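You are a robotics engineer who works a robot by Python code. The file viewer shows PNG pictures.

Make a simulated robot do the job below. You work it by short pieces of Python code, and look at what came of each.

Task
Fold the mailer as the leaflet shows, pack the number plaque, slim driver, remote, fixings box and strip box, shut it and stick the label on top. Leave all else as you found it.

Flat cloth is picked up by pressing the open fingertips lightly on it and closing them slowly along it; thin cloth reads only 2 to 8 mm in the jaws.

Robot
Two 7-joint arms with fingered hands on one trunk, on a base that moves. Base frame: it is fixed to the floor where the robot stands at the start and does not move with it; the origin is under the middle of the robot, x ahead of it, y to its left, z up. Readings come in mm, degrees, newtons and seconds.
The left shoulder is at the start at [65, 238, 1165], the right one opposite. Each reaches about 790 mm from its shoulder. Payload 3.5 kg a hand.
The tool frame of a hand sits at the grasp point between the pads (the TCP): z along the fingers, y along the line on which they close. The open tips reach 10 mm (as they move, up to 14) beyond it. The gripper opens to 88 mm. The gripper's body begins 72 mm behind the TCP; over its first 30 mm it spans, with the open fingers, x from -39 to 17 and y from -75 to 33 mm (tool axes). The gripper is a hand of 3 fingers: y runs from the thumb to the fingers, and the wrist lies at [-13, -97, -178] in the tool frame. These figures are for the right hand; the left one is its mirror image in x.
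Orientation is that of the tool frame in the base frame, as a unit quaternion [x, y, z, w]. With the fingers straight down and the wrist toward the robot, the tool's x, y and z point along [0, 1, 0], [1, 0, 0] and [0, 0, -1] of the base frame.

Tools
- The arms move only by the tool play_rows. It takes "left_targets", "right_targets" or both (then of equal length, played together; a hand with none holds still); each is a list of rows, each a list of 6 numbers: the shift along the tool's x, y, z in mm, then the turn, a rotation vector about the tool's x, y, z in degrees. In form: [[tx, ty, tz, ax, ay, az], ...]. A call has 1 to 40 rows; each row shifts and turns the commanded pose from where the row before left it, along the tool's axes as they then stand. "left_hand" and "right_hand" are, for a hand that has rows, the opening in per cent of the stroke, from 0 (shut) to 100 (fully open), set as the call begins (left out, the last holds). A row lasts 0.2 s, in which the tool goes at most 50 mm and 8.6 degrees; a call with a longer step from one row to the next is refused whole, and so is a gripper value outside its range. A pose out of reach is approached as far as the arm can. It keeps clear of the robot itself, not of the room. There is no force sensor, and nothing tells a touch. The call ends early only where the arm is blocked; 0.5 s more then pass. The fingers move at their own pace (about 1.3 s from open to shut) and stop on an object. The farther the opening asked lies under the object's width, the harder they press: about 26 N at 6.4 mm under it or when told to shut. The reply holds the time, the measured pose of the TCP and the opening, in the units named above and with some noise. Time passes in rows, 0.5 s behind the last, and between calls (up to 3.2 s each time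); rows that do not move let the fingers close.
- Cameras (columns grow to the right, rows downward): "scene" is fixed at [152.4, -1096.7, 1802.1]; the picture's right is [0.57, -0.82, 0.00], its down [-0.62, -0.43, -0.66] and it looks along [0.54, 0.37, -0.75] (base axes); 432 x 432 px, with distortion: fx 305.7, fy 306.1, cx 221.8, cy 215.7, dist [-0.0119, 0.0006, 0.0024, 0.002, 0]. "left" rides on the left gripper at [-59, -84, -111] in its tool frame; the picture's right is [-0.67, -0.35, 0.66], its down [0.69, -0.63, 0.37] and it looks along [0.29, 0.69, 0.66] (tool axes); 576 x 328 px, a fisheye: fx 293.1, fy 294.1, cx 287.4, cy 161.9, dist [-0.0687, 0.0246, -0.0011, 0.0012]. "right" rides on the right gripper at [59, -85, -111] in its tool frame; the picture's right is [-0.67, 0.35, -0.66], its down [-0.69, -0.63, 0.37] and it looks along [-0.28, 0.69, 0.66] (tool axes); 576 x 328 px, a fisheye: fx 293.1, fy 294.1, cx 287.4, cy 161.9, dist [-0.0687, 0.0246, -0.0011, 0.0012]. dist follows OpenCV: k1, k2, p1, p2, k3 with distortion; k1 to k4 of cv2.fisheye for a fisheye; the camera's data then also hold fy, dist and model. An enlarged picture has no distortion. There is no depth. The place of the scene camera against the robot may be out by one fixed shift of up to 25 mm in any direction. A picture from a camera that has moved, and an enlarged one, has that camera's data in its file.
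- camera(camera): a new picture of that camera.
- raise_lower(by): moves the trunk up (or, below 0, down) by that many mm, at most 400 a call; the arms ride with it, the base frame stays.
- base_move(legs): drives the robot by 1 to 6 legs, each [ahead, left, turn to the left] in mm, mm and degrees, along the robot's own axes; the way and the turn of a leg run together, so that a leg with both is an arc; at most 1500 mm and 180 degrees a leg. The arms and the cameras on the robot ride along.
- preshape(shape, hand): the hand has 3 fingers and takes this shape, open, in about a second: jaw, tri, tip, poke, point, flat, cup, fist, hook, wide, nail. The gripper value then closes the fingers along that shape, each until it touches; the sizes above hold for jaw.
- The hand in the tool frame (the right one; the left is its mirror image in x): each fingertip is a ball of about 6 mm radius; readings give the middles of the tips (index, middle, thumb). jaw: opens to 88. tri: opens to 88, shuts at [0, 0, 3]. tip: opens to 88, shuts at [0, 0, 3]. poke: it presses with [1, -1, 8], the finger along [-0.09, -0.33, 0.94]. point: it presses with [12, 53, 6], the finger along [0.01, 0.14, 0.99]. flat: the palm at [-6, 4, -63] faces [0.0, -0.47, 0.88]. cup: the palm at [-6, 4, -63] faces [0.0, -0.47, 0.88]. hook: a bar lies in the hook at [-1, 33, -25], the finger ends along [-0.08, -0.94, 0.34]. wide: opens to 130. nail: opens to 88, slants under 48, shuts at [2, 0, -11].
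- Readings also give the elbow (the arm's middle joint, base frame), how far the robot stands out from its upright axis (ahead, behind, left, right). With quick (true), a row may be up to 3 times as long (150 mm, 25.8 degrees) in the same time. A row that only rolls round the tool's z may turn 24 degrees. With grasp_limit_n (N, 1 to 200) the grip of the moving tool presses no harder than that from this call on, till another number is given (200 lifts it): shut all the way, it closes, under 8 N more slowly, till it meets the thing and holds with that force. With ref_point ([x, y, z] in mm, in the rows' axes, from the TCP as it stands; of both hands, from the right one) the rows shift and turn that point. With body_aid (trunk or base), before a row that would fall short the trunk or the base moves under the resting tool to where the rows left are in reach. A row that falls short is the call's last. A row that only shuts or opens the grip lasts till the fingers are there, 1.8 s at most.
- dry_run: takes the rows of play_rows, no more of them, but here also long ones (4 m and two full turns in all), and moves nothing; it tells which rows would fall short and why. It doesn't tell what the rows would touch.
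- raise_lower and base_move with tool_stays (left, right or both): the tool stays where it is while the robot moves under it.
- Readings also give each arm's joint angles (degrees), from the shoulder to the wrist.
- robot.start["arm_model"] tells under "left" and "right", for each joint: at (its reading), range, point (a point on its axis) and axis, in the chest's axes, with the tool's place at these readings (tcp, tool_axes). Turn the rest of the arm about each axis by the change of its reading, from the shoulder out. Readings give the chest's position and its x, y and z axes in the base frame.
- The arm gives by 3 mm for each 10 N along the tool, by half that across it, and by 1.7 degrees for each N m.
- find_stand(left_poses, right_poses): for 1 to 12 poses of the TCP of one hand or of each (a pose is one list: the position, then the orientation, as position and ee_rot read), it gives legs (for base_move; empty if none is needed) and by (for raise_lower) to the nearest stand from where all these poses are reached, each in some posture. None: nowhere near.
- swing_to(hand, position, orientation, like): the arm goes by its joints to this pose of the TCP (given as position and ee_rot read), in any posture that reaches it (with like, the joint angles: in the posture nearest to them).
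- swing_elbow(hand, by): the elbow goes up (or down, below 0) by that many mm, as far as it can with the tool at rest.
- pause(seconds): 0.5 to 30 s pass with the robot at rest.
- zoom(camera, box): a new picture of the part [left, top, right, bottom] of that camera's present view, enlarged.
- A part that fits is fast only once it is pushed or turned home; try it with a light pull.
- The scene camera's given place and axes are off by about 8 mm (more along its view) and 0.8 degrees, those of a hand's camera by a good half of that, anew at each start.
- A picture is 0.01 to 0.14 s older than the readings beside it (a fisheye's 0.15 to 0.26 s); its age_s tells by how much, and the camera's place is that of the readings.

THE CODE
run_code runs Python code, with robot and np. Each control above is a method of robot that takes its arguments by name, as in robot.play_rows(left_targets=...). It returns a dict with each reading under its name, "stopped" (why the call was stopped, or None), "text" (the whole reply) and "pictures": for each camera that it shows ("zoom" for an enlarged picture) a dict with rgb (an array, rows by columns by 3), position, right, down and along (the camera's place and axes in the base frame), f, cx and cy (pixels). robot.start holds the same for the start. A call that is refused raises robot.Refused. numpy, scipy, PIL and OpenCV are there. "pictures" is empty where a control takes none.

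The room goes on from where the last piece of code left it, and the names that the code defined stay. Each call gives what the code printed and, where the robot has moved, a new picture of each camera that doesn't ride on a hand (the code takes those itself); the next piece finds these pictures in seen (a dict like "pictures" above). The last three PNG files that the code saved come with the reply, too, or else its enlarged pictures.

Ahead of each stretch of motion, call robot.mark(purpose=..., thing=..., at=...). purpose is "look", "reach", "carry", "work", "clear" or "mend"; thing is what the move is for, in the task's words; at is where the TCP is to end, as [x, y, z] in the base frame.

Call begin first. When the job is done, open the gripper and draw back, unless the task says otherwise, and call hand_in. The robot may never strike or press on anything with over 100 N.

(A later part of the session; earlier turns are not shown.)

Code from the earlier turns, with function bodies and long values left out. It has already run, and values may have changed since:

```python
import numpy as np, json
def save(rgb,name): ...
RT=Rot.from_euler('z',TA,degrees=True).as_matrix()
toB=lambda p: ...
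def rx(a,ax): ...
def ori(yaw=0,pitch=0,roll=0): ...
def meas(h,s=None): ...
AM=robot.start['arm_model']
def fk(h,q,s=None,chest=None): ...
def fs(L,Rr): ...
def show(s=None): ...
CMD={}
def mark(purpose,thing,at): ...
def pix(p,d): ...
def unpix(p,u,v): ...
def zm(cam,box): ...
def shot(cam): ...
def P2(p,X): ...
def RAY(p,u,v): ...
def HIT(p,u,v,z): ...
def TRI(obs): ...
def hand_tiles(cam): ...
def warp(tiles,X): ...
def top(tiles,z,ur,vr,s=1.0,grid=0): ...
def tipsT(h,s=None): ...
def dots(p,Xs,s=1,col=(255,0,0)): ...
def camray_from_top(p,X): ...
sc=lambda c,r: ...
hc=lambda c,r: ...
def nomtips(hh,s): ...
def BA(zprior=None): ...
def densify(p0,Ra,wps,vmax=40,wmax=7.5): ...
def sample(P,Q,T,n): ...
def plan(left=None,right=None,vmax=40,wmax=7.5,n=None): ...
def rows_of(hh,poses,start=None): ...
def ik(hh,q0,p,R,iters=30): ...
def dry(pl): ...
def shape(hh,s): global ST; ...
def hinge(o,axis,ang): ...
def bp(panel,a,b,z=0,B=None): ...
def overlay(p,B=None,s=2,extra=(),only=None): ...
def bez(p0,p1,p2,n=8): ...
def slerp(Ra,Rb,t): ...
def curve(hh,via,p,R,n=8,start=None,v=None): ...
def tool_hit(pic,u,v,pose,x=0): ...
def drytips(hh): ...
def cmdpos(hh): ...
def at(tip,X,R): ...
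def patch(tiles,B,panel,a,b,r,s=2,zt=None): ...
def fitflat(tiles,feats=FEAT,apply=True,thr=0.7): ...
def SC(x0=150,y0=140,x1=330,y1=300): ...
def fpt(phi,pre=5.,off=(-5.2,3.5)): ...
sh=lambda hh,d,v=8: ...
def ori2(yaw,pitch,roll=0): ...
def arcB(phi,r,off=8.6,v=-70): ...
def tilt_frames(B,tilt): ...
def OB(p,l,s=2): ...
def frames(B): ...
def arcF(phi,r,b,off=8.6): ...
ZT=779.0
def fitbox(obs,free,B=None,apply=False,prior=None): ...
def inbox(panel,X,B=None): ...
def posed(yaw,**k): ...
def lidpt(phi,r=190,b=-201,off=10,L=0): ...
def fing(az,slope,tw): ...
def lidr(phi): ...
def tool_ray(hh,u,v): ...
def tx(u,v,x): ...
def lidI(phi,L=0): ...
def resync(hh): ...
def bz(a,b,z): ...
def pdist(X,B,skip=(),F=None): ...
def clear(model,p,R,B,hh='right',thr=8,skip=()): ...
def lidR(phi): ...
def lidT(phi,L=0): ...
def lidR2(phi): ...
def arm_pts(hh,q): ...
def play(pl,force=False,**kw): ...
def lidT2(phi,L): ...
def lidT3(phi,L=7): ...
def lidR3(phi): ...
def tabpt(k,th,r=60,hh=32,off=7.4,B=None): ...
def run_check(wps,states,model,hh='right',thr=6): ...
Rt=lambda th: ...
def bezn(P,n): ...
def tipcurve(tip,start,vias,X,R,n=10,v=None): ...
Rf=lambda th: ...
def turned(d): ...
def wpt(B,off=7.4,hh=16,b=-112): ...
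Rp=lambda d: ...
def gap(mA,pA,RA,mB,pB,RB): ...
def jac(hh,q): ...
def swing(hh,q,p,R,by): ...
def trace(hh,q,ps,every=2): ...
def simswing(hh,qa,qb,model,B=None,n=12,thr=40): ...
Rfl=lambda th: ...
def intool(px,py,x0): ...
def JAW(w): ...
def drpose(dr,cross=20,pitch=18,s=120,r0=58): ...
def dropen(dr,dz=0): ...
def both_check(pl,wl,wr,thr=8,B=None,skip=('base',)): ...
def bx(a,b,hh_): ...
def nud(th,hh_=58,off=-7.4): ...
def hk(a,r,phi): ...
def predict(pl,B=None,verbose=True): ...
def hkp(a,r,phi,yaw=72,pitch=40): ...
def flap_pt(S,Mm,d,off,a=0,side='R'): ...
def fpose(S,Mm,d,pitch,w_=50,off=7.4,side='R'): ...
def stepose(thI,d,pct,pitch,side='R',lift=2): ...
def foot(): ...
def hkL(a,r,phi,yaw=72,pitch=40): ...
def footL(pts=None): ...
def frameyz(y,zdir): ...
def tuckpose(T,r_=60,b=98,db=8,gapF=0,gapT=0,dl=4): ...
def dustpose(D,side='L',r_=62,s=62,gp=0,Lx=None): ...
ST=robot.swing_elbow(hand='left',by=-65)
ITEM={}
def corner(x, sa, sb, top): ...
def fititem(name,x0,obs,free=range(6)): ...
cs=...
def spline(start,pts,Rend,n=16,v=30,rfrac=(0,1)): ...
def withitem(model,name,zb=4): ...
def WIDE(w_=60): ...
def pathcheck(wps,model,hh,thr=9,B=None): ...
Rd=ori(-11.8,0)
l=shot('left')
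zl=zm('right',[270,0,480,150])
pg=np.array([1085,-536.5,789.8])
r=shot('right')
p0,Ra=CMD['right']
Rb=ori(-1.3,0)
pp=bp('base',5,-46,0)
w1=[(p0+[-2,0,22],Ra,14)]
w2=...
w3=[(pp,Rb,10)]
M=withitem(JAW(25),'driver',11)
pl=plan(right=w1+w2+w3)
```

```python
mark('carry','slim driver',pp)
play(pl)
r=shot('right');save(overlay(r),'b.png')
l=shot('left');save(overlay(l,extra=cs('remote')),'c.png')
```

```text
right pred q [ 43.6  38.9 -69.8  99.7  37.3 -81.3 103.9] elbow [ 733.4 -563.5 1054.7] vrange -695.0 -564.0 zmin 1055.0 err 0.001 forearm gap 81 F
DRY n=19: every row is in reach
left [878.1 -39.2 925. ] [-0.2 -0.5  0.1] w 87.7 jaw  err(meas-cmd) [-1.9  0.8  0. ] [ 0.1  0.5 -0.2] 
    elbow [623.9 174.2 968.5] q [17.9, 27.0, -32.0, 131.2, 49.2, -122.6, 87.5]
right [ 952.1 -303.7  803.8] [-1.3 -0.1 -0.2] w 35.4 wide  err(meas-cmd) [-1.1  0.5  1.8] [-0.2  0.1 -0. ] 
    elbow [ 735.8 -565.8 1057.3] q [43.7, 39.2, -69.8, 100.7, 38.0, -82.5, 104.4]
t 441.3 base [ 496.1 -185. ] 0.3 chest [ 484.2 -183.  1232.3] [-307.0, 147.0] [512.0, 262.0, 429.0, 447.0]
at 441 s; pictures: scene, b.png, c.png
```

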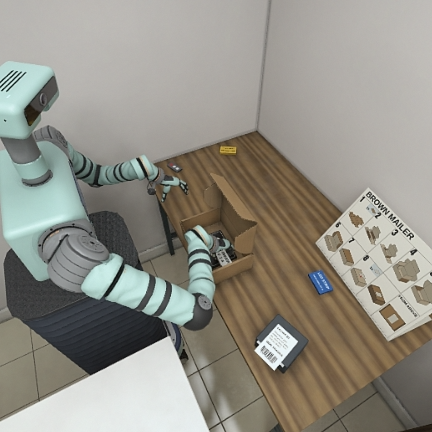

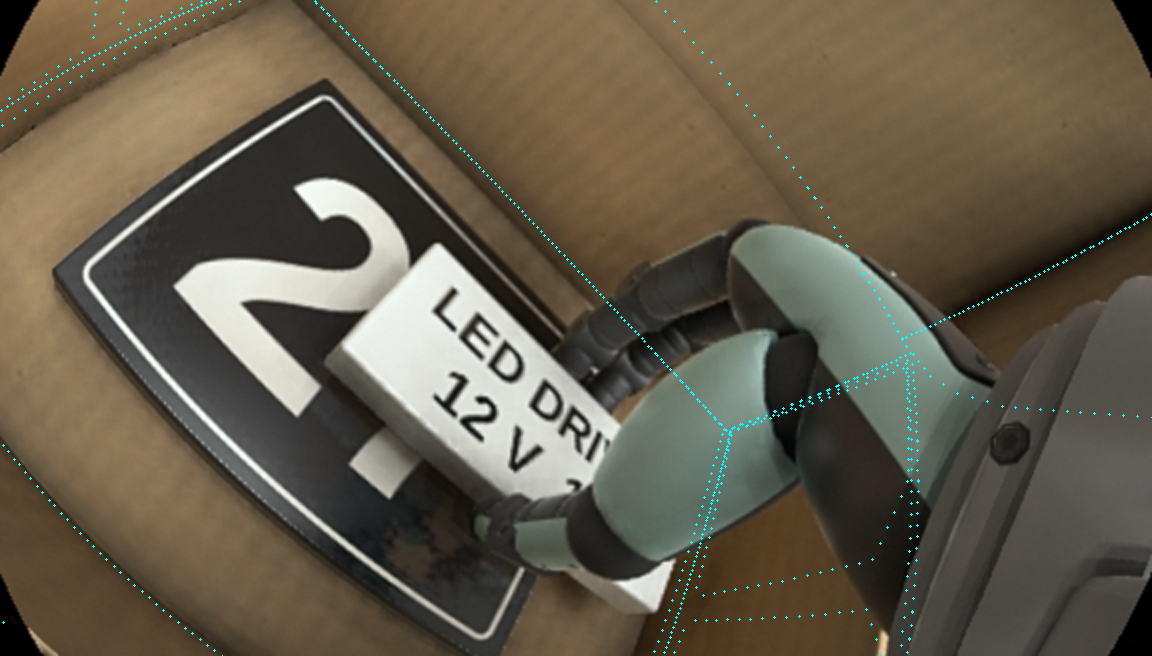

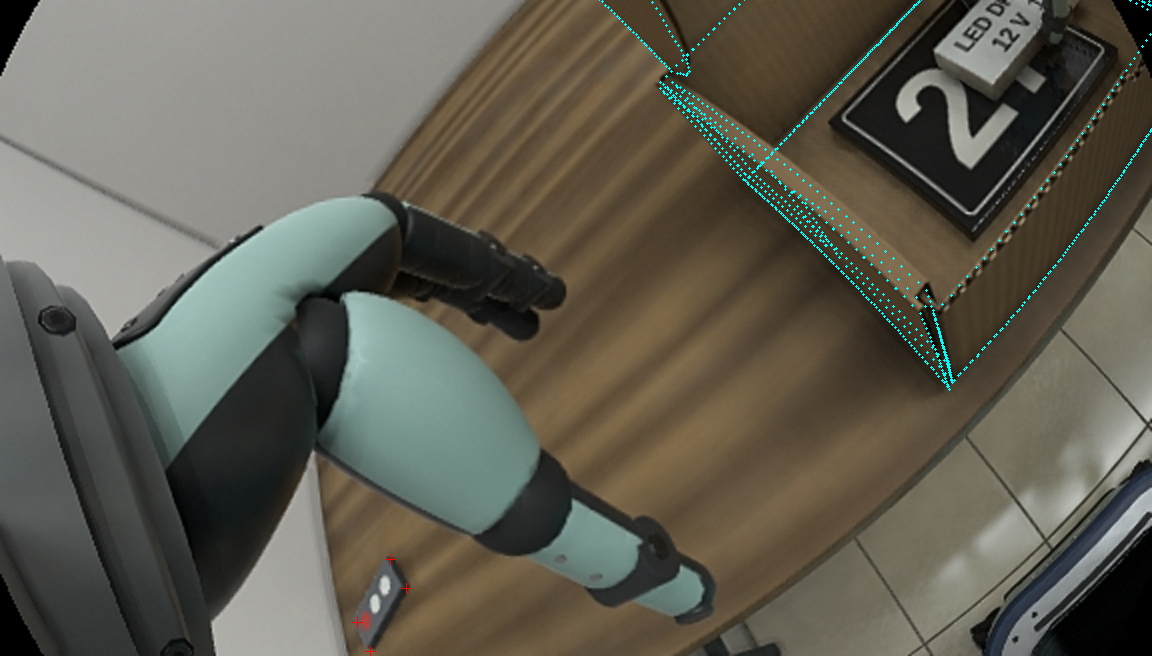

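```python
Rr=ori(19.2,0)
pl0,Rl0=CMD['left']
q=ST['left_joint angles']
wl=spline((pl0,Rl0),[(915,90,915),(965,230,880),(990,285,840)],Rr,n=12,v=34)
q2=trace('left',q,wl+[(np.array([992.4,286.6,810]),Rr),(np.array([992.4,286.6,785]),Rr)],1)
for by in(-20,-40,-60):
    qs=swing('left',q,pl0,Rl0,by);print(by,qs.round(),fk('left',qs)[0][3].round())
    trace('left',qs,wl+[(np.array([992.4,286.6,810]),Rr),(np.array([992.4,286.6,785]),Rr)],4)
print(AM['left']['range'])
```

```text
l 0 [887. -11. 924.] el [621. 197. 979.] wr [ 790.   -1. 1102.] [  17.   31.  -29.  130.   49. -118.   85.] 0.0
l 1 [895.  19. 922.] el [614. 216. 988.] wr [ 797.   26. 1100.] [  16.   35.  -26.  129.   50. -113.   83.] 0.0
l 2 [902.  47. 920.] el [606. 234. 997.] wr [ 805.   52. 1098.] [  14.   38.  -22.  128.   51. -109.   80.] 0.0
l 3 [911.  76. 917.] el [ 599.  248. 1007.] wr [ 813.   78. 1095.] [  13.   42.  -19.  126.   52. -104.   78.] 0.0
l 4 [919. 104. 913.] el [ 593.  260. 1015.] wr [ 822.  103. 1091.] [  12.   44.  -17.  123.   52. -100.   75.] 0.0
l 5 [929. 133. 908.] el [ 589.  269. 1023.] wr [ 831.  129. 1086.] [ 11.  46. -14. 119.  53. -95.  71.] 0.0
l 6 [939. 161. 902.] el [ 586.  276. 1029.] wr [ 841.  155. 1080.] [ 10.  48. -12. 115.  53. -90.  68.] 0.0
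l 7 [949. 189. 895.] el [ 585.  281. 1034.] wr [ 852.  180. 1072.] [ 10.  49. -11. 110.  53. -86.  64.] 0.0
l 8 [959. 215. 886.] el [ 587.  284. 1038.] wr [ 862.  203. 1064.] [ 11.  50. -10. 105.  52. -81.  61.] 0.0
l 9 [969. 240. 875.] el [ 592.  284. 1040.] wr [ 873.  225. 1053.] [ 12.  50.  -9.  99.  52. -77.  57.] 0.0
l 10 [980. 263. 859.] el [ 598.  282. 1039.] wr [ 883.  246. 1037.] [ 13.  50. -10.  92.  51. -72.  54.] 0.0
l 11 [990. 285. 840.] el [ 608.  277. 1038.] wr [ 894.  265. 1018.] [ 15.  49. -10.  84.  50. -67.  50.] 0.0
l 12 [992. 287. 810.] el [ 612.  267. 1030.] wr [897. 267. 988.] [ 16.  46. -12.  79.  46. -61.  47.] 0.0
l 13 [992. 287. 785.] el [ 616.  259. 1023.] wr [897. 267. 963.] [ 16.  44. -13.  74.  44. -56.  45.] 0.0
-20 [  14.   19.  -27.  130.   44. -122.   79.] [607. 142. 952.]
l 0 [887. -11. 924.] el [603. 162. 957.] wr [ 790.   -1. 1102.] [  13.   23.  -23.  130.   46. -120.   77.] 0.0
l 4 [919. 104. 913.] el [584. 226. 986.] wr [ 822.  103. 1091.] [  10.   35.  -10.  123.   50. -104.   67.] 0.0
l 8 [959. 215. 886.] el [ 585.  256. 1009.] wr [ 862.  203. 1064.] [ 10.  42.  -3. 105.  51. -86.  55.] 0.0
l 12 [992. 287. 810.] el [ 611.  248. 1010.] wr [897. 267. 988.] [ 15.  40.  -4.  79.  44. -65.  41.] 0.0
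l 13 [992. 287. 785.] el [ 614.  241. 1006.] wr [897. 267. 963.] [ 15.  39.  -5.  74.  42. -60.  39.] 0.0
-40 [   8.    5.  -20.  130.   34. -121.   62.] [575.  76. 933.]
l 0 [887. -11. 924.] el [575.  91. 934.] wr [ 790.   -1. 1102.] [   8.    8.  -15.  130.   37. -120.   60.] 0.0
l 4 [919. 104. 913.] el [577. 152. 948.] wr [ 822.  103. 1091.] [   8.   18.    0.  123.   45. -110.   53.] 0.0
l 8 [959. 215. 886.] el [590. 198. 970.] wr [ 862.  203. 1064.] [ 11.  27.   9. 105.  46. -94.  43.] 0.0
l 12 [992. 287. 810.] el [615. 208. 984.] wr [897. 267. 988.] [ 15.  30.   9.  79.  40. -70.  31.] 0.0
l 13 [992. 287. 785.] el [617. 204. 982.] wr [897. 267. 963.] [ 16.  29.   8.  74.  37. -64.  29.] 0.0
-60 [   7.    2.  -18.  129.   32. -120.   58.] [569.  60. 932.]
l 0 [887. -11. 924.] el [570.  74. 932.] wr [ 790.   -1. 1102.] [   7.    4.  -13.  130.   35. -119.   56.] 0.0
l 4 [919. 104. 913.] el [578. 134. 943.] wr [ 822.  103. 1091.] [   8.   15.    3.  123.   43. -111.   50.] 0.0
l 8 [959. 215. 886.] el [593. 184. 964.] wr [ 862.  203. 1064.] [ 11.  24.  12. 105.  45. -95.  40.] 0.0
l 12 [992. 287. 810.] el [618. 199. 979.] wr [897. 267. 988.] [ 16.  28.  12.  79.  38. -71.  29.] 0.0
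l 13 [992. 287. 785.] el [619. 196. 978.] wr [897. 267. 963.] [ 16.  27.  11.  74.  36. -65.  26.] 0.0
[[-66.0, 170.0], [-23.0, 147.0], [-147.0, 147.0], [2.0, 144.0], [-164.0, 164.0], [-164.0, 164.0], [-172.0, 172.0]]
at 441 s; pictures: none, as the robot has not moved
```

```python
wl=spline((pl0,Rl0),[(945,50,905),(990,180,865),(992,283,822)],Rr,n=12,v=34)
q2=trace('left',q,wl+[(np.array([992.4,286.6,785]),Rr)],1)
Rs=ori(-9.5,0);Rf=ori(57.6,0)
print(fs([(np.array([1297.4,275.4,789]),Rf)],[(np.array([1226.3,-567.8,789]),Rs)]))
print(fs([(np.array([1297.4,275.4,789]),Rf)],None))
print(fs([(np.array([1297.4,275.4,789]),ori(-32.4,0))],None))
print(fs(None,[(np.array([1226.3,-567.8,789]),Rs)]))
for R_,p_,hh in((Rf,[1297.4,275.4,789],'l'),(Rs,[1226.3,-567.8,789],'r')):
    print(np.array(p_)+R_@np.array([13 if hh=='l' else -13,-97,-178]))
print(ST['text'])
```

```text
l 0 [901. -17. 921.] el [632. 191. 981.] wr [ 803.   -7. 1098.] [  19.   30.  -30.  127.   49. -116.   85.] 0.0
l 1 [919.   8. 915.] el [634. 206. 989.] wr [ 822.   15. 1093.] [  19.   33.  -27.  123.   49. -111.   82.] 0.0
l 2 [936.  33. 909.] el [634. 218. 997.] wr [ 838.   37. 1087.] [  20.   36.  -25.  120.   49. -106.   79.] 0.0
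l 3 [949.  58. 903.] el [ 632.  229. 1005.] wr [ 851.   60. 1081.] [  19.   38.  -23.  117.   49. -101.   76.] 0.0
l 4 [962.  85. 895.] el [ 630.  239. 1011.] wr [ 864.   84. 1073.] [ 19.  40. -22. 113.  48. -96.  73.] 0.0
l 5 [974. 113. 887.] el [ 629.  247. 1018.] wr [ 876.  110. 1065.] [ 19.  42. -20. 108.  48. -91.  70.] 0.0
l 6 [984. 142. 878.] el [ 627.  255. 1023.] wr [ 886.  135. 1056.] [ 19.  44. -19. 104.  48. -86.  67.] 0.0
l 7 [989. 170. 869.] el [ 623.  261. 1028.] wr [ 892.  161. 1046.] [ 18.  45. -18. 100.  48. -81.  64.] 0.0
l 8 [991. 198. 858.] el [ 618.  268. 1032.] wr [ 894.  186. 1036.] [ 17.  47. -17.  96.  48. -76.  61.] 0.0
l 9 [991. 226. 847.] el [ 614.  273. 1036.] wr [ 895.  212. 1025.] [ 16.  48. -16.  92.  48. -72.  58.] 0.0
l 10 [992. 255. 835.] el [ 612.  276. 1039.] wr [ 896.  237. 1013.] [ 16.  49. -15.  87.  48. -67.  55.] 0.0
l 11 [992. 283. 822.] el [ 612.  278. 1042.] wr [ 896.  263. 1000.] [ 16.  50. -15.  82.  48. -62.  51.] 0.0
l 12 [992. 287. 785.] el [ 618.  267. 1031.] wr [897. 267. 963.] [ 17.  47. -17.  74.  45. -55.  47.] 0.0
legs: [[150.0, 0.0, 0.0], [0.0, 0.0, -15.0]]
by: -200.0
legs: [[150.0, 0.0, 0.0], [0.0, 0.0, -15.0]]
by: -200.0
legs: [[150.0, 150.0, 0.0], [0.0, 0.0, -15.0]]
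by: -200.0
legs: [[75.0, 0.0, 0.0]]
by: -200.0
[1234.4  200.5  967. ]
[1128.5 -564.6  967. ]
clock: 441.3
left_position: [756.9, -446.8, 925.0]
left_ee_rot: [0.858, 0.514, -0.001, -0.004]
left_gripper_width: 87.7
left_shape: jaw
left_fingertips: [[-5.0, 48.6, 2.2], [9.5, 49.4, 3.6], [0.7, -50.1, 1.0]]
left_joint angles: [17.9, 27.0, -32.0, 131.2, 49.2, -122.6, 87.5]
left_elbow: [632.7, -139.1, 968.5]
right_position: [698.1, -715.1, 803.8]
right_ee_rot: [0.863, 0.505, -0.002, 0.0]
right_gripper_width: 35.4
right_shape: wide
right_fingertips: [[4.4, 22.8, 3.0], [-10.0, 23.3, 2.6], [-0.2, -26.4, 3.9]]
right_joint angles: [43.7, 39.2, -69.8, 100.7, 38.0, -82.5, 104.4]
right_elbow: [384.1, -845.0, 1057.3]
right joints allow a turn about the tool's z of: [90.0, -60.0]
trunk travel left (down, up): [-307.0, 147.0]
robot x, y, heading: [351.2, -396.3, -27.7]
stands out: [512.0, 262.0, 429.0, 447.0]
chest position: [341.6, -388.9, 1232.3]
chest axes: [[0.8832, -0.4649, -0.0612], [0.4658, 0.8849, 0.0001], [0.0541, -0.0286, 0.9981]]
at 441 s; pictures: scene
```

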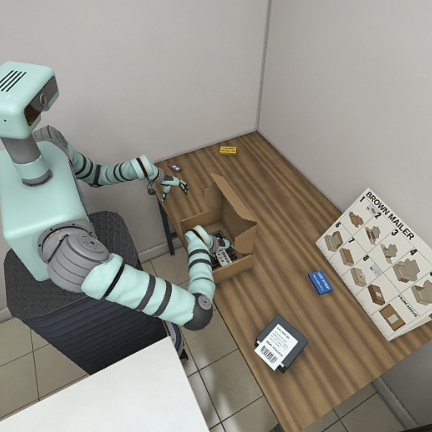

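```python
print(robot.start['chest position'],robot.start['chest axes'],robot.start['trunk travel left (down, up)'])
p0,Ra=CMD['right']
w1=[(p0+[0,0,24],Ra,16)]
w2=spline(w1[0][:2],[(942,-305,866),(903,-320,902),(882,-375,905),(900,-460,902),(1000,-540,890),(1060,-560,880)],Rs,n=22,v=34,rfrac=(0.5,1))
print(pathcheck(w1+w2,JAW(36),'right',9),pathcheck(wl,JAW(50),'left',9))
pl=plan(left=wl,right=w1+w2);both_check(pl,50,36);predict(pl);dry(pl)
```

```text
[10.7, -2.1, 1162.2] [[0.9919, 0.0002, -0.1267], [0.0, 1.0, 0.0016], [0.1267, -0.0016, 0.9919]] [-239.0, 216.0]
0 0
left pred q [ 16.2  49.5 -14.9  81.6  48.1 -62.1  51. ] elbow [ 612.5  278.3 1041.4] vrange 188.0 278.0 zmin 978.0 err 0.0 forearm gap 179 table
right pred q [ 48.7  64.3 -61.9  81.8  60.7 -51.6  67.5] elbow [ 710.4 -653.6 1156.1] vrange -696.0 -567.0 zmin 1062.0 err 0.001 forearm gap 82 DR
DRY n=15: every row is in reach
at 441 s; pictures: scene
```

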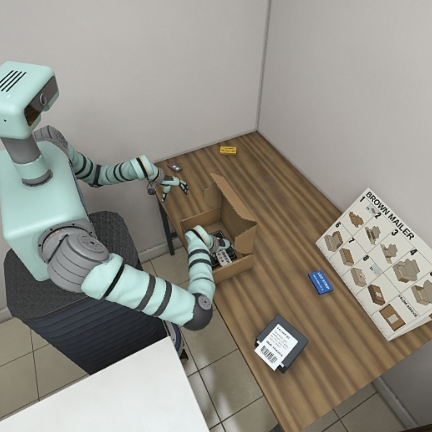

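```python
mark('clear','slim driver',w1[0][0])
play(plan(right=[(p0,Ra,10,2)]),right_hand=46,quiet=True)
play(plan(right=w1),quiet=True)
shape('left','nail')
mark('reach','remote',wl[-1][0])
play(plan(left=wl,right=w2),left_hand=53,right_hand=62)
print(ST['left_fingertips'])
l=shot('left');save(overlay(l,extra=cs('remote')),'c.png')
r=shot('right');save(overlay(r,extra=cs('strip')),'b.png')
```

```text
right pred q [ 43.6  39.2 -70.   99.6  37.2 -80.8 103.9] elbow [ 732.9 -562.7 1056.5] vrange -563.0 -563.0 zmin 1057.0 err 0.0 forearm gap 81 F
DRY n=2: every row is in reach
right pred q [ 44.7  40.8 -68.4 103.5  40.8 -84.7 104.4] elbow [ 736.2 -568.7 1065.1] vrange -569.0 -566.0 zmin 1061.0 err 0.001 forearm gap 82 DR
DRY n=2: every row is in reach
left nail [[0.7, 47.9, 2.8], [7.4, -2.3, -38.1], [0.7, -50.1, 1.0]] 86.1
left pred q [ 16.2  49.6 -14.9  81.6  48.1 -62.1  51. ] elbow [ 612.5  278.3 1041.3] vrange 190.0 278.0 zmin 979.0 err 0.0 forearm gap 179 table
right pred q [ 48.3  64.2 -61.1  81.9  60.6 -52.   67.2] elbow [ 709.8 -653.7 1154.5] vrange -696.0 -578.0 zmin 1074.0 err 0.0 forearm gap 93 DR
DRY n=13: every row is in reach
left [992.6 281.1 822.3] [19.1 -0.2  0.1] w 46.5 nail  err(meas-cmd) [ 0.6 -1.9  0.3] [-0.   0.3 -0.1] 
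    elbow [ 610.7  274.2 1036.3] q [15.3, 48.5, -12.9, 82.5, 48.0, -63.6, 50.0]
right [1056.9 -560.8  879.3] [-9.7  0.1 -0.2] w 80.6 wide  err(meas-cmd) [-3.1 -0.8 -0.7] [-0.2 -0.  -0.2] 
    elbow [ 705.4 -660.3 1154.2] q [47.6, 65.1, -60.7, 84.2, 59.7, -53.0, 69.3]
t 448.8 base [ 496.1 -185. ] 0.3 chest [ 484.6 -182.8 1232.8] [-307.0, 147.0] [623.0, 262.0, 529.0, 541.0]
[[0.1, 29.7, -11.2], [7.3, -3.3, -39.4], [-0.3, -30.1, -11.5]]
at 449 s; pictures: scene, c.png, b.png
```

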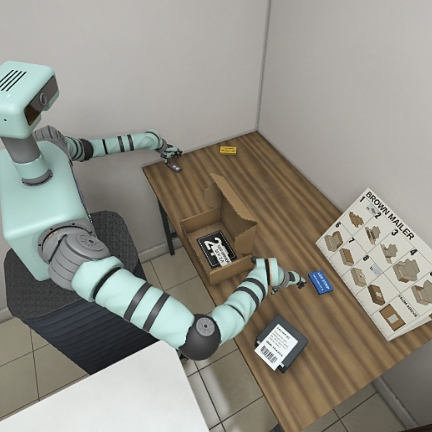

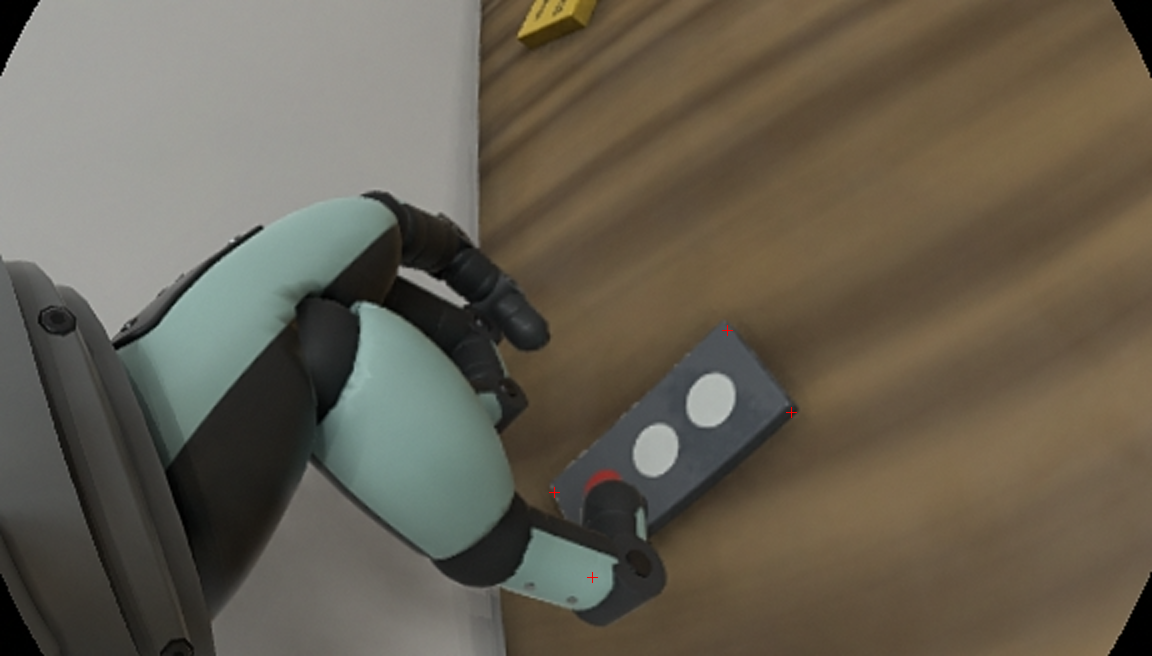

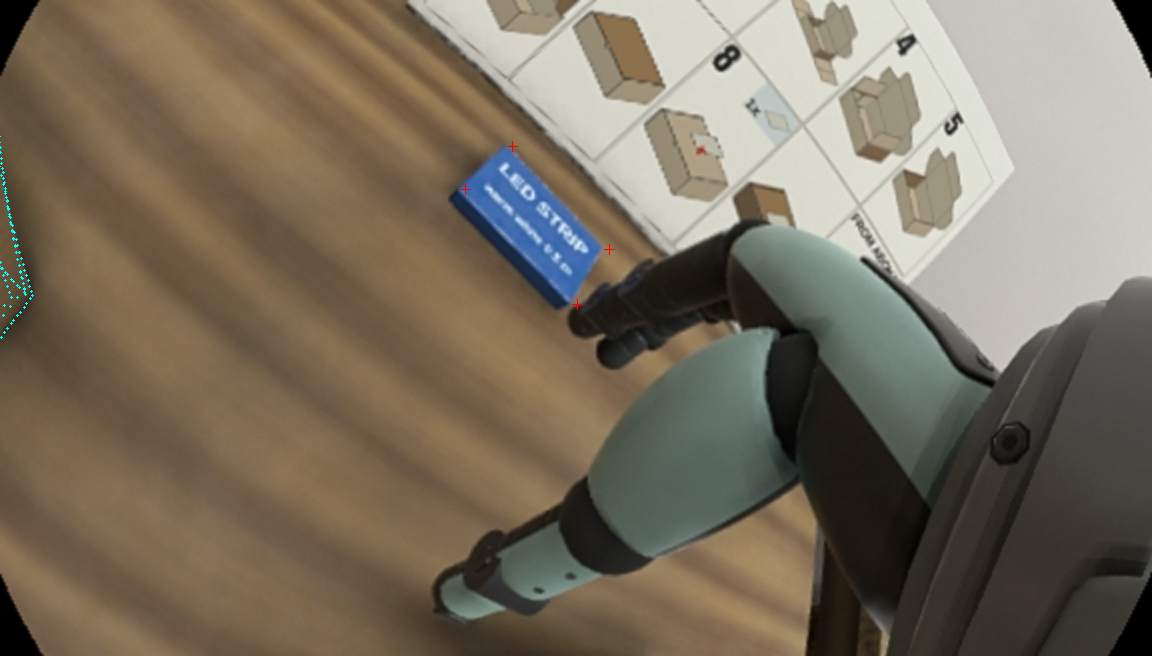

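```python
z1=zm('left',[270,150,410,290]);save(z1['rgb'],'c.png');print(z1['rgb'].shape)
```

```text
(576, 576, 3)
at 449 s; pictures: c.png
```

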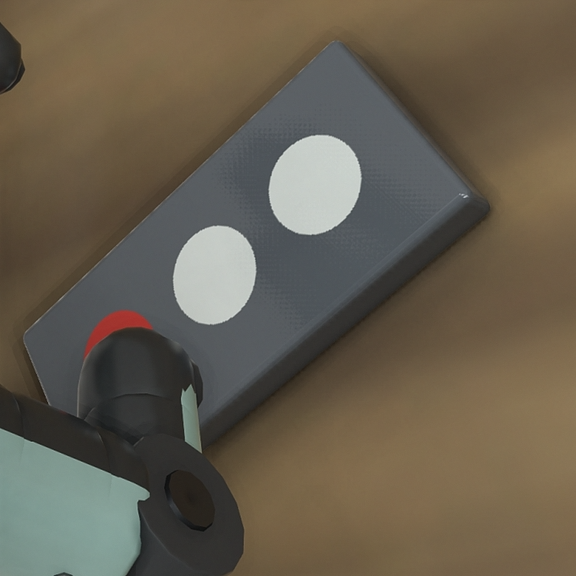

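```python
def o2(p,lst): return [(p,2*x+.5,2*y+.5,sa,sb,t) for x,y,sa,sb,t in lst]
old=ITEM['remote'].copy()
fititem('remote',old,o2(z1,[(335,38,1,-1,1),(470,192,-1,-1,1),(492,208,-1,-1,0),(21,337,1,1,1)]))
print(HIT(z1,214,275,ZT+ITEM['remote'][5]) if True else '')
```

```text
remote [994.4 286.   19.4  35.4  80.8   8.5] res [0.  0.1 0.1 0. ]
[994.4 286.  787.5]
at 449 s; pictures: none, as the robot has not moved
```

```python
Rr=ori(19.4,0);pg=np.array([994.0,287.2,772.8])
mark('reach','remote',pg)
play(plan(left=[(np.array([994,287.2,795.]),Rr,20),(np.array([994,287.2,780.]),Rr,15),(pg,Rr,7)]))
print(tipsT('left'))
l=shot('left');save(overlay(l,extra=cs('remote')),'c.png')
```

```text
left pred q [ 17.3  44.3 -15.6  71.5  42.9 -53.3  44.9] elbow [ 620.6  257.9 1023.7] vrange 258.0 269.0 zmin 1024.0 err 0.001 forearm gap 136 table
DRY n=4: every row is in reach
left [994.2 285.7 775.7] [19.1 -0.2  0.1] w 46.5 nail  err(meas-cmd) [ 0.2 -1.5  2.9] [ 0.1  0.2 -0.3] 
    elbow [ 617.7  258.7 1025.5] q [16.7, 44.8, -15.3, 72.7, 43.8, -54.1, 44.7]
right [1056.2 -561.7  879.1] [-9.8  0.1 -0.1] w 80.6 wide  err(meas-cmd) [-3.8 -1.7 -0.9] [-0.1 -0.1 -0.3] 
    elbow [ 705.4 -660.3 1154.2] q [47.6, 65.1, -60.7, 84.1, 59.7, -53.0, 69.3]
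t 450.0 base [ 496.1 -185. ] 0.3 chest [ 482.7 -184.  1231.9] [-307.0, 147.0] [622.0, 262.0, 517.0, 542.0]
[[1022.3  295.5  786.8]
 [ 988.9  291.5  815.1]
 [ 965.9  275.6  787.3]]
at 450 s; pictures: scene, c.png
```

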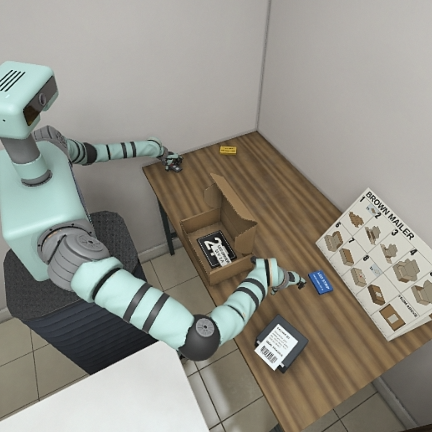

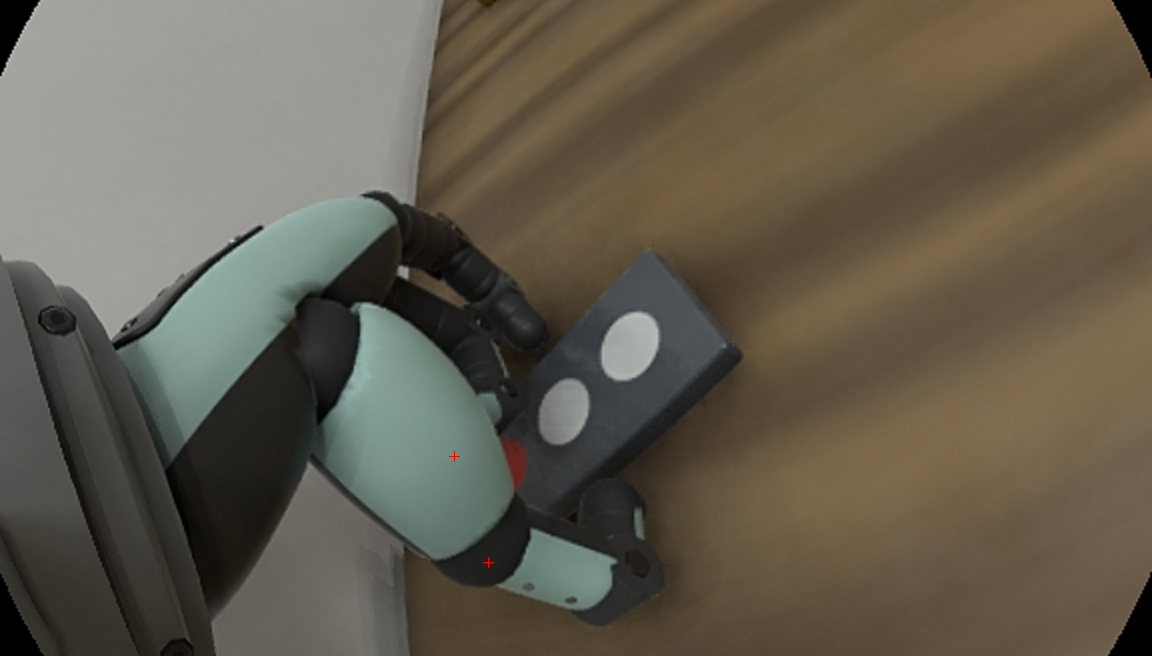

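```python
play(plan(left=[(pg,Rr,5,1)]),left_hand=0,grasp_limit_n=6)
print(ST['left_fingertips'])
mark('carry','remote',pg+[0,0,27])
play(plan(left=[(pg+[0,0,27],Rr,8)]))
print(ST['left_fingertips'])
l=shot('left');save(overlay(l,extra=cs('remote')),'c.png')
save(zm('scene',[140,130,220,210])['rgb'],'a.png')
```

```text
left pred q [ 17.6  44.1 -15.6  70.9  43.2 -53.2  44.4] elbow [ 620.7  256.2 1023.6] vrange 256.0 256.0 zmin 1024.0 err 0.0 forearm gap 136 table
DRY n=1: every row is in reach
left [995.  285.1 774.6] [19.1  0.1  0.2] w 39.0 nail  err(meas-cmd) [ 1.  -2.1  1.8] [ 0.3  0.  -0.3] 
    elbow [ 617.7  258.7 1025.5] q [16.7, 44.8, -15.3, 72.8, 43.4, -53.9, 44.8]
right [1057.9 -560.6  878.9] [-9.8  0.1 -0.1] w 80.6 wide  err(meas-cmd) [-2.1 -0.6 -1.1] [-0.1 -0.1 -0.3] 
    elbow [ 705.4 -660.3 1154.2] q [47.7, 65.1, -60.7, 84.1, 59.7, -53.0, 69.3]
t 450.7 base [ 496.1 -185. ] 0.3 chest [ 484.2 -183.8 1231.5] [-307.0, 147.0] [623.0, 262.0, 518.0, 541.0]
[[-0.4, 23.9, -10.6], [7.3, -3.3, -39.4], [-1.4, -24.3, -12.0]]
left pred q [ 16.6  46.5 -14.   76.7  45.8 -58.6  47. ] elbow [ 615.9  266.6 1030.3] vrange 260.0 267.0 zmin 1025.0 err 0.0 forearm gap 142 table
DRY n=4: every row is in reach
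left [993.6 287.3 799.3] [18.9 -0.3  0.1] w 31.2 nail  err(meas-cmd) [-0.4  0.1 -0.5] [ 0.   0.4 -0.5] 
    elbow [ 612.   266.6 1031.8] q [16.0, 46.9, -13.9, 77.4, 46.3, -58.8, 46.8]
right [1058.2 -560.   879.3] [-9.8  0.1 -0.2] w 80.6 wide  err(meas-cmd) [-1.8  0.  -0.7] [-0.2 -0.  -0.3] 
    elbow [ 705.4 -660.3 1154.2] q [47.7, 65.1, -60.7, 84.2, 59.7, -53.1, 69.3]
t 452.0 base [ 496.1 -185. ] 0.3 chest [ 484.8 -184.2 1231.7] [-307.0, 147.0] [623.0, 262.0, 524.0, 541.0]
[[-0.9, 21.1, -11.1], [7.4, -3.1, -46.6], [-0.7, -22.8, -10.7]]
at 452 s; pictures: scene, c.png, a.png
```

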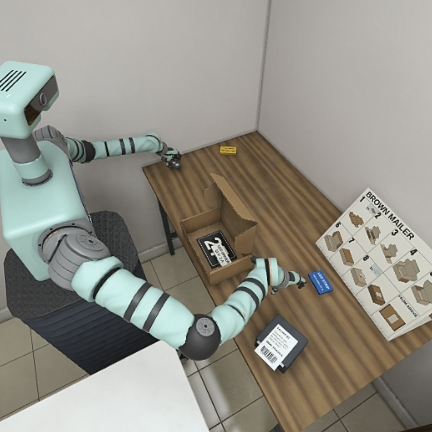

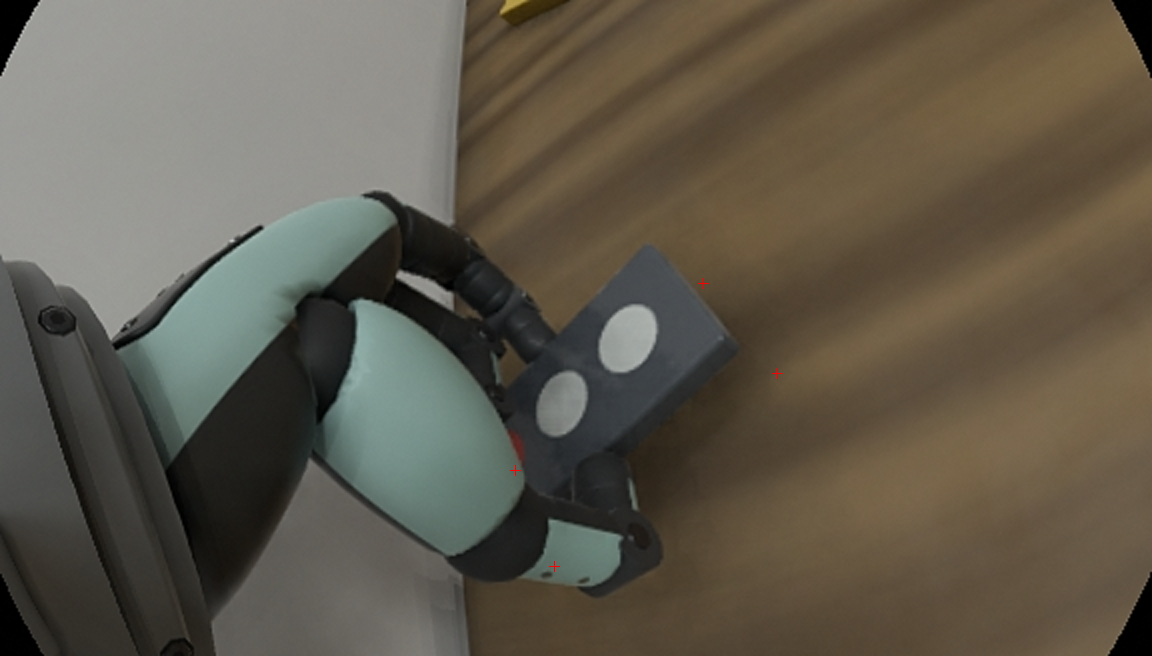

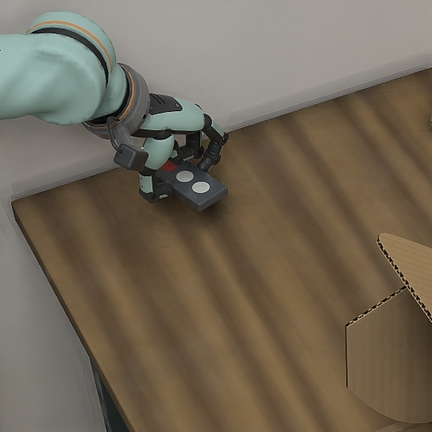

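```python
p0,Ra=CMD['left']
pp=bp('base',4,-44,0);pp[2]=803
w2=spline((p0,Ra),[(990,270,822),(975,170,862),(925,20,890),(888,-90,897),(886,-160,897),(905,-235,890),(940,-288,858),(pp[0],pp[1],826)],Rb,n=30,v=30,rfrac=(0.05,0.5))
M=withitem(JAW(25),'remote',-4)
print(pathcheck(w2+[(pp,Rb)],M,'left',9))
pl=plan(left=w2)
if predict(pl) and dry(pl):
    mark('carry','remote',pp)
    play(pl)
    l=shot('left');save(overlay(l),'c.png')
    save(zm('scene',[170,190,270,290])['rgb'],'a.png')
```

```text
0
left pred q [ 45.   -7.9 -54.   66.   23.2 -91.9  93.8] elbow [ 720.4  -33.9 1013.5] vrange -34.0 270.0 zmin 953.0 err 0.0 forearm gap 93 F
DRY n=23: every row is in reach
left pred q [ 45.   -7.9 -54.   66.   23.2 -91.9  93.8] elbow [ 720.4  -33.9 1013.5] vrange -34.0 270.0 zmin 953.0 err 0.0 forearm gap 93 F
DRY n=23: every row is in reach
left [ 951.1 -303.6  827.1] [-1.6 -0.4 -0.3] w 31.1 nail  err(meas-cmd) [-1.1 -1.6  1.1] [-0.3  0.4 -0.3] 
    elbow [ 755.6  -18.8 1042.2] q [54.0, -2.1, -66.8, 68.2, 36.9, -92.3, 105.3]
right [1058.2 -561.   878.9] [-9.8  0.1 -0.1] w 80.6 wide  err(meas-cmd) [-1.8 -1.  -1.1] [-0.1 -0.1 -0.3] 
    elbow [ 708.1 -658.2 1155.8] q [47.7, 65.1, -60.7, 84.4, 59.6, -53.2, 69.6]
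t 457.8 base [ 496.1 -185. ] 0.3 chest [ 485.9 -185.2 1230.8] [-307.0, 147.0] [623.0, 262.0, 307.0, 543.0]
at 458 s; pictures: scene, c.png, a.png
```

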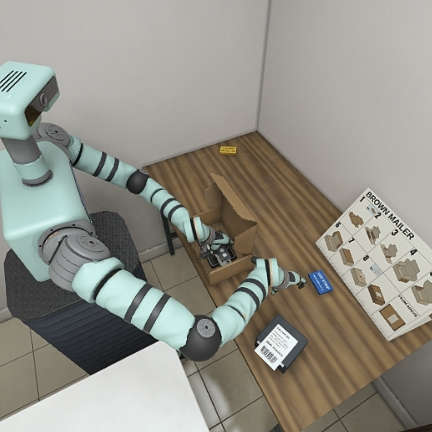

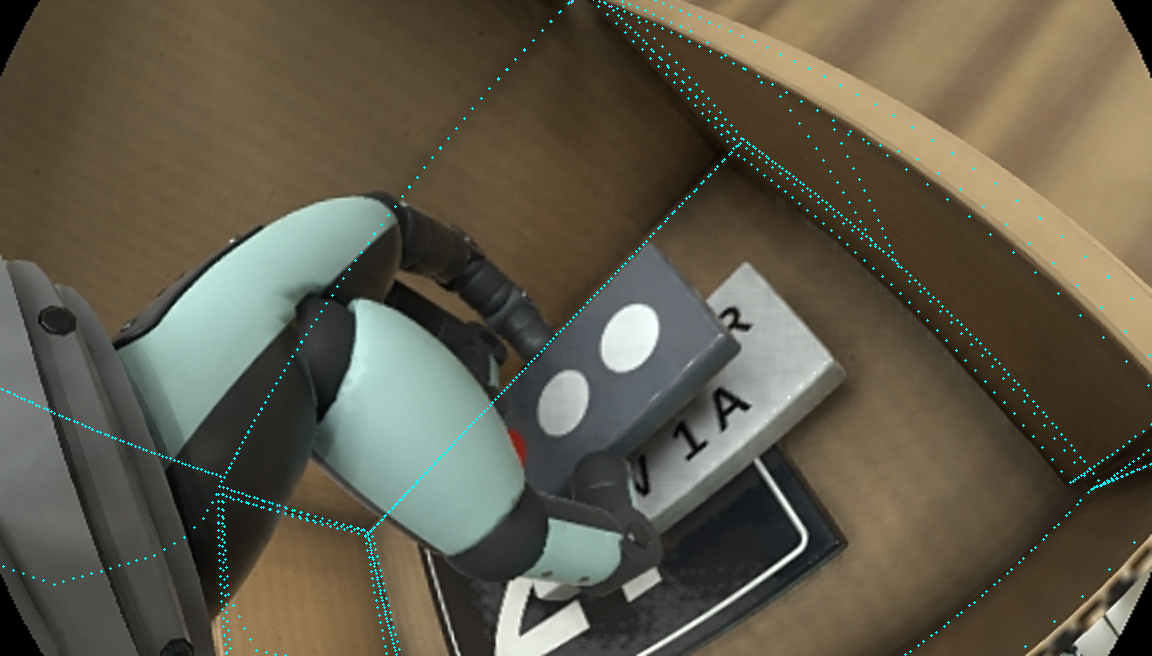

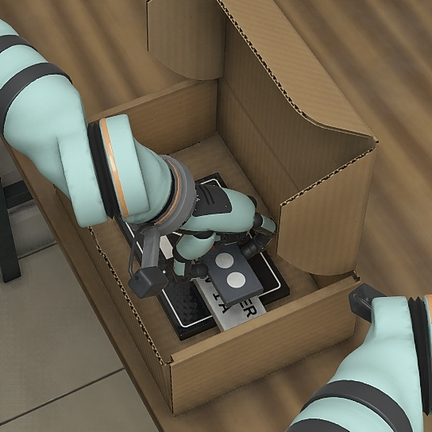

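```python
H=lambda p,x,y,z:HIT(p,(x+.5)/2-.5,(y+.5)/2-.5,z)
for x,y in((746,261),(837,358)): print('driver',H(l,x,y,807))
print('driver low',H(l,847,374,792),'plaque',H(l,843,542,792))
pm=meas('left')[0]
for x,y in((649,244),(727,335)): print('remote',H(l,x,y,pm[2]+13.5))
```

```text
driver [ 970.2 -358.5  807. ]
driver [ 928.9 -357.8  807. ]
driver low [ 930.4 -357.   792. ] plaque [ 896.3 -329.2  792. ]
remote [ 968.6 -344.9  840.6]
remote [ 934.2 -344.7  840.6]
at 458 s; pictures: none, as the robot has not moved
```

```python
pp=np.array([950.8,-302,801.8])
play(plan(left=[(pp+[0,0,8],Rb,12),(pp,Rb,6)]))
l=shot('left');save(overlay(l),'c.png')
```

```text
left pred q [ 53.6  -3.5 -69.5  62.6  34.1 -86.6 105. ] elbow [ 752.2  -24.9 1038. ] vrange -25.0 -22.0 zmin 1038.0 err 0.0 forearm gap 77 F
DRY n=3: every row is in reach
left [ 950.7 -303.7  803.7] [-1.5 -0.3 -0.1] w 30.7 nail  err(meas-cmd) [-0.1 -1.7  1.9] [-0.1  0.3 -0.2] 
    elbow [ 759.5  -18.1 1051.5] q [56.5, -1.9, -73.8, 64.0, 38.2, -86.2, 108.4]
right [1058.1 -561.   878.9] [-9.8  0.1 -0.1] w 80.6 wide  err(meas-cmd) [-1.9 -1.  -1.1] [-0.1 -0.1 -0.3] 
    elbow [ 708.1 -658.2 1155.8] q [47.6, 65.1, -60.7, 84.3, 59.6, -53.2, 69.5]
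t 459.1 base [ 496.1 -185. ] 0.3 chest [ 485.8 -185.2 1231.1] [-307.0, 147.0] [623.0, 262.0, 308.0, 543.0]
at 459 s; pictures: scene, c.png
```

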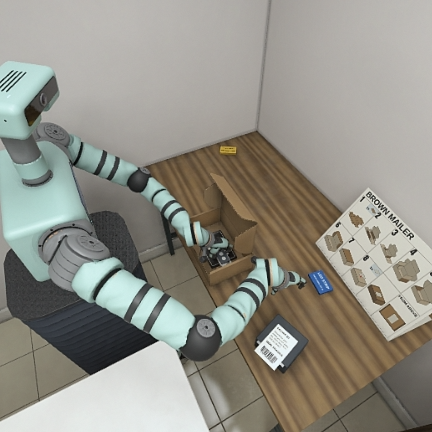

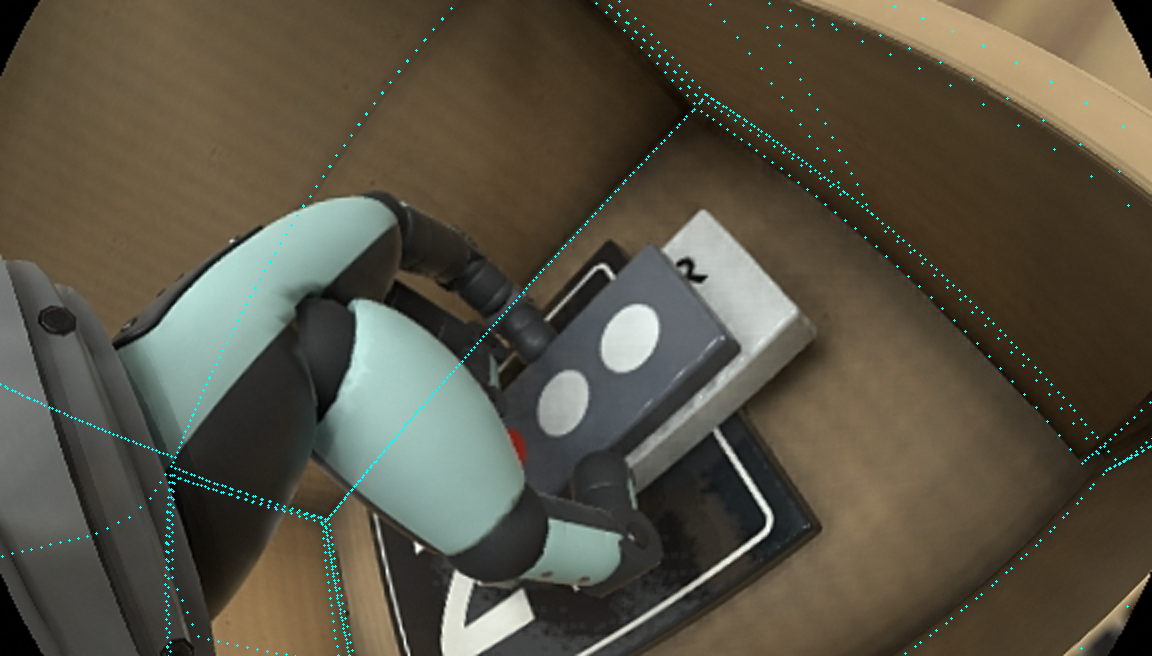

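```python
print(fs([(np.array([1297.4,275.4,789]),Rf),(np.array([1280,250,850]),Rf)],None))
print(fs([(np.array([1297.4,275.4,789]),ori(57.6,8))],None))
```

```text
legs: [[150.0, 75.0, 0.0]]
by: -200.0
legs: [[150.0, 75.0, 0.0]]
by: -200.0
at 459 s; pictures: scene
```

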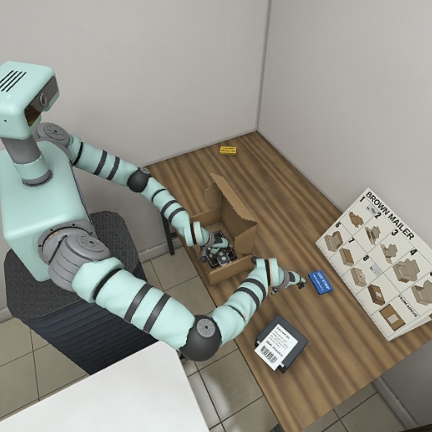

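```python
r=shot('right')
for x,y in((408,8),(510,100),(600,185),(670,250)): print(H(r,x,y,ZT))
fititem('strip',ITEM['strip'],[(r,506,145,1,1,1),(r,459,188,-1,1,1),(r,450,199,-1,1,0),(r,603,249,1,-1,1),(r,559,310,-1,-1,0)],free=[0,1,2])
save(overlay(r,extra=cs('strip')),'b.png')
import copy
def hypo(du,dv,z,x,tilt):
    s=dict(ST);s['chest position']=list(toB([496+du+x,-185+dv,z]));Rc=RT@rx(tilt,'y');s['chest axes']=Rc.T.tolist();return s
S0=ST
for du,dv,z,x,tl in((150,0,1032,55,14),(150,50,1032,55,14),(150,50,1032,30,9),(150,75,1032,15,7.5),(150,50,1082,37,11.5)):
    ST=hypo(du,dv,z,x,tl)
    q,e=ik('left',[30,30,-20,70,40,-70,60],np.array([1297.4,275.4,789]),Rf,80);P=fk('left',q)[0]
    print(du,dv,z,x,'sh',P[1].round(),'d',np.linalg.norm(P[5]-P[1]).round(),'el',P[3].round(),q.round(),round(e,3))
ST=S0
```

```text
[1326.7 -419.2  779. ]
[1317.5 -516.6  779. ]
[1311.6 -601.8  779. ]
[1311.6 -674.1  779. ]
strip [1225.6 -566.2   -9.3   54.4   84.5   13.8] res [1.1 0.9 2.  2.  1.6]
150 0 1032 55 sh [ 754.   55. 1027.] d 506.0 el [960. 224. 885.] [  54.   45.   -7.   73.   50. -114.   97.] 0.0
150 50 1032 55 sh [ 754.  105. 1028.] d 494.0 el [969. 249. 870.] [  55.   39.   -8.   78.   49. -123.  104.] 0.0
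150 50 1032 30 sh [ 730.  105. 1032.] d 518.0 el [961. 234. 886.] [  55.   36.   -9.   68.   44. -116.   99.] 0.0
150 75 1032 15 sh [ 715.  130. 1034.] d 529.0 el [960. 238. 893.] [  57.   32.  -10.   64.   41. -115.  100.] 0.0
150 50 1082 37 sh [ 736.  105. 1079.] d 520.0 el [954. 232. 913.] [  53.   35.   -9.   68.   39. -109.   98.] 0.0
at 459 s; pictures: b.png
```

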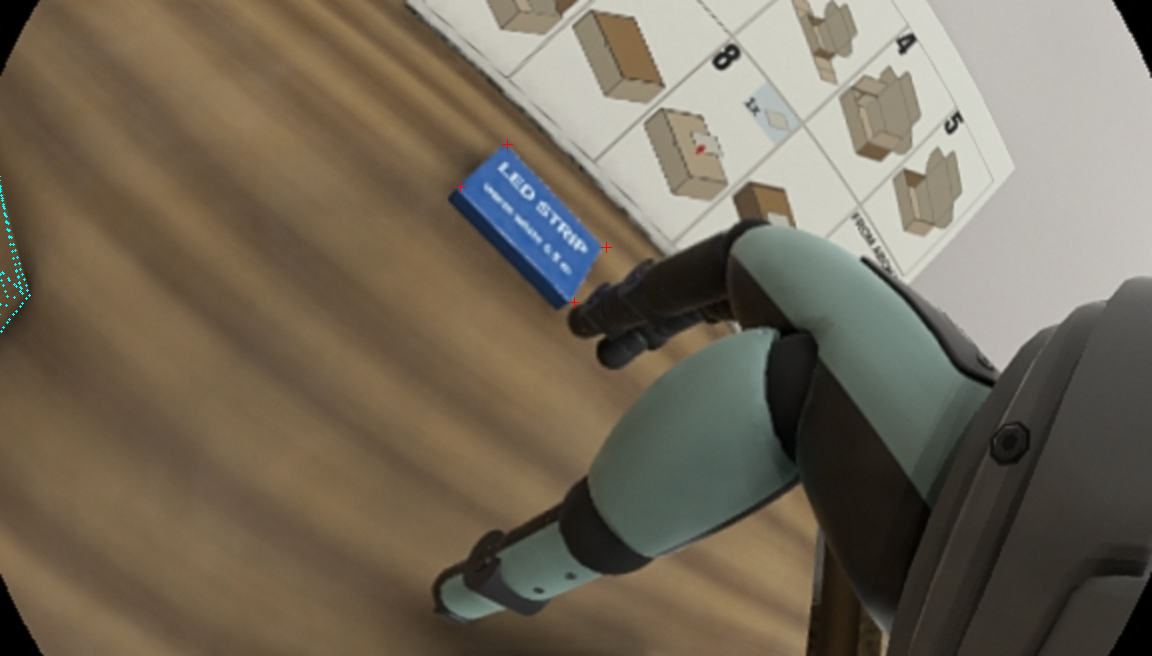

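```python
p0,Ra=CMD['left']
w1=[(p0+[0,0,22],Ra,14)]
w2=spline(w1[0][:2],[(940,-290,858),(905,-240,890),(884,-160,898),(895,-70,898),(980,60,885),(1060,170,870)],ori(50,0),n=24,v=36,rfrac=(0.5,1))
print(pathcheck(w1+w2,JAW(30),'left',9))
pl=plan(left=w2);
mark('clear','remote',w1[0][0])
play(plan(left=[(p0,Ra,10,2)]),left_hand=52,grasp_limit_n=14,quiet=True);print(ST['left_fingertips'])
play(plan(left=w1),quiet=True)
l=shot('left');save(overlay(l),'c.png')
mark('reach','fixings box',w2[-1][0])
play(plan(left=w2))
l=shot('left');save(overlay(l,extra=cs('fix')),'b.png')
save(zm('scene',[170,190,270,290])['rgb'],'a.png')
```

```text
0
left pred q [ 56.7  -2.5 -74.   62.5  38.  -85.6 108.3] elbow [ 761.9  -24.  1049. ] vrange -24.0 -24.0 zmin 1049.0 err 0.0 forearm gap 79 F
DRY n=2: every row is in reach
[[-0.7, 29.3, -10.7], [7.3, -3.0, -40.5], [0.3, -29.9, -11.1]]
left pred q [ 57.3  -1.1 -71.9  67.1  40.2 -90.5 108.8] elbow [ 766.9  -18.  1052.6] vrange -21.0 -18.0 zmin 1051.0 err 0.001 forearm gap 88 F
DRY n=2: every row is in reach
left pred q [ 46.   47.2 -48.5  78.4  54.9 -95.9 117.2] elbow [ 736.1  234.  1095. ] vrange 1.0 254.0 zmin 1030.0 err 0.0 forearm gap 111 T
DRY n=17: every row is in reach
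left [1058.   167.7  870.7] [49.9 -0.4  0.3] w 47.5 nail  err(meas-cmd) [-2.  -2.3  0.7] [-0.1  0.5 -0.1] 
    elbow [ 731.2  237.7 1094.8] q [45.4, 47.6, -47.7, 80.0, 55.7, -97.6, 117.8]
right [1057.1 -559.   879.3] [-9.7  0.1 -0.2] w 80.6 wide  err(meas-cmd) [-2.9  1.  -0.7] [-0.2 -0.  -0.2] 
    elbow [ 707.  -659.9 1157.8] q [47.6, 65.3, -60.7, 84.4, 59.6, -53.1, 69.5]
t 465.4 base [ 496.1 -185. ] 0.3 chest [ 486.4 -184.6 1231.7] [-307.0, 147.0] [624.0, 262.0, 493.0, 542.0]
at 465 s; pictures: scene, c.png, b.png, a.png
```

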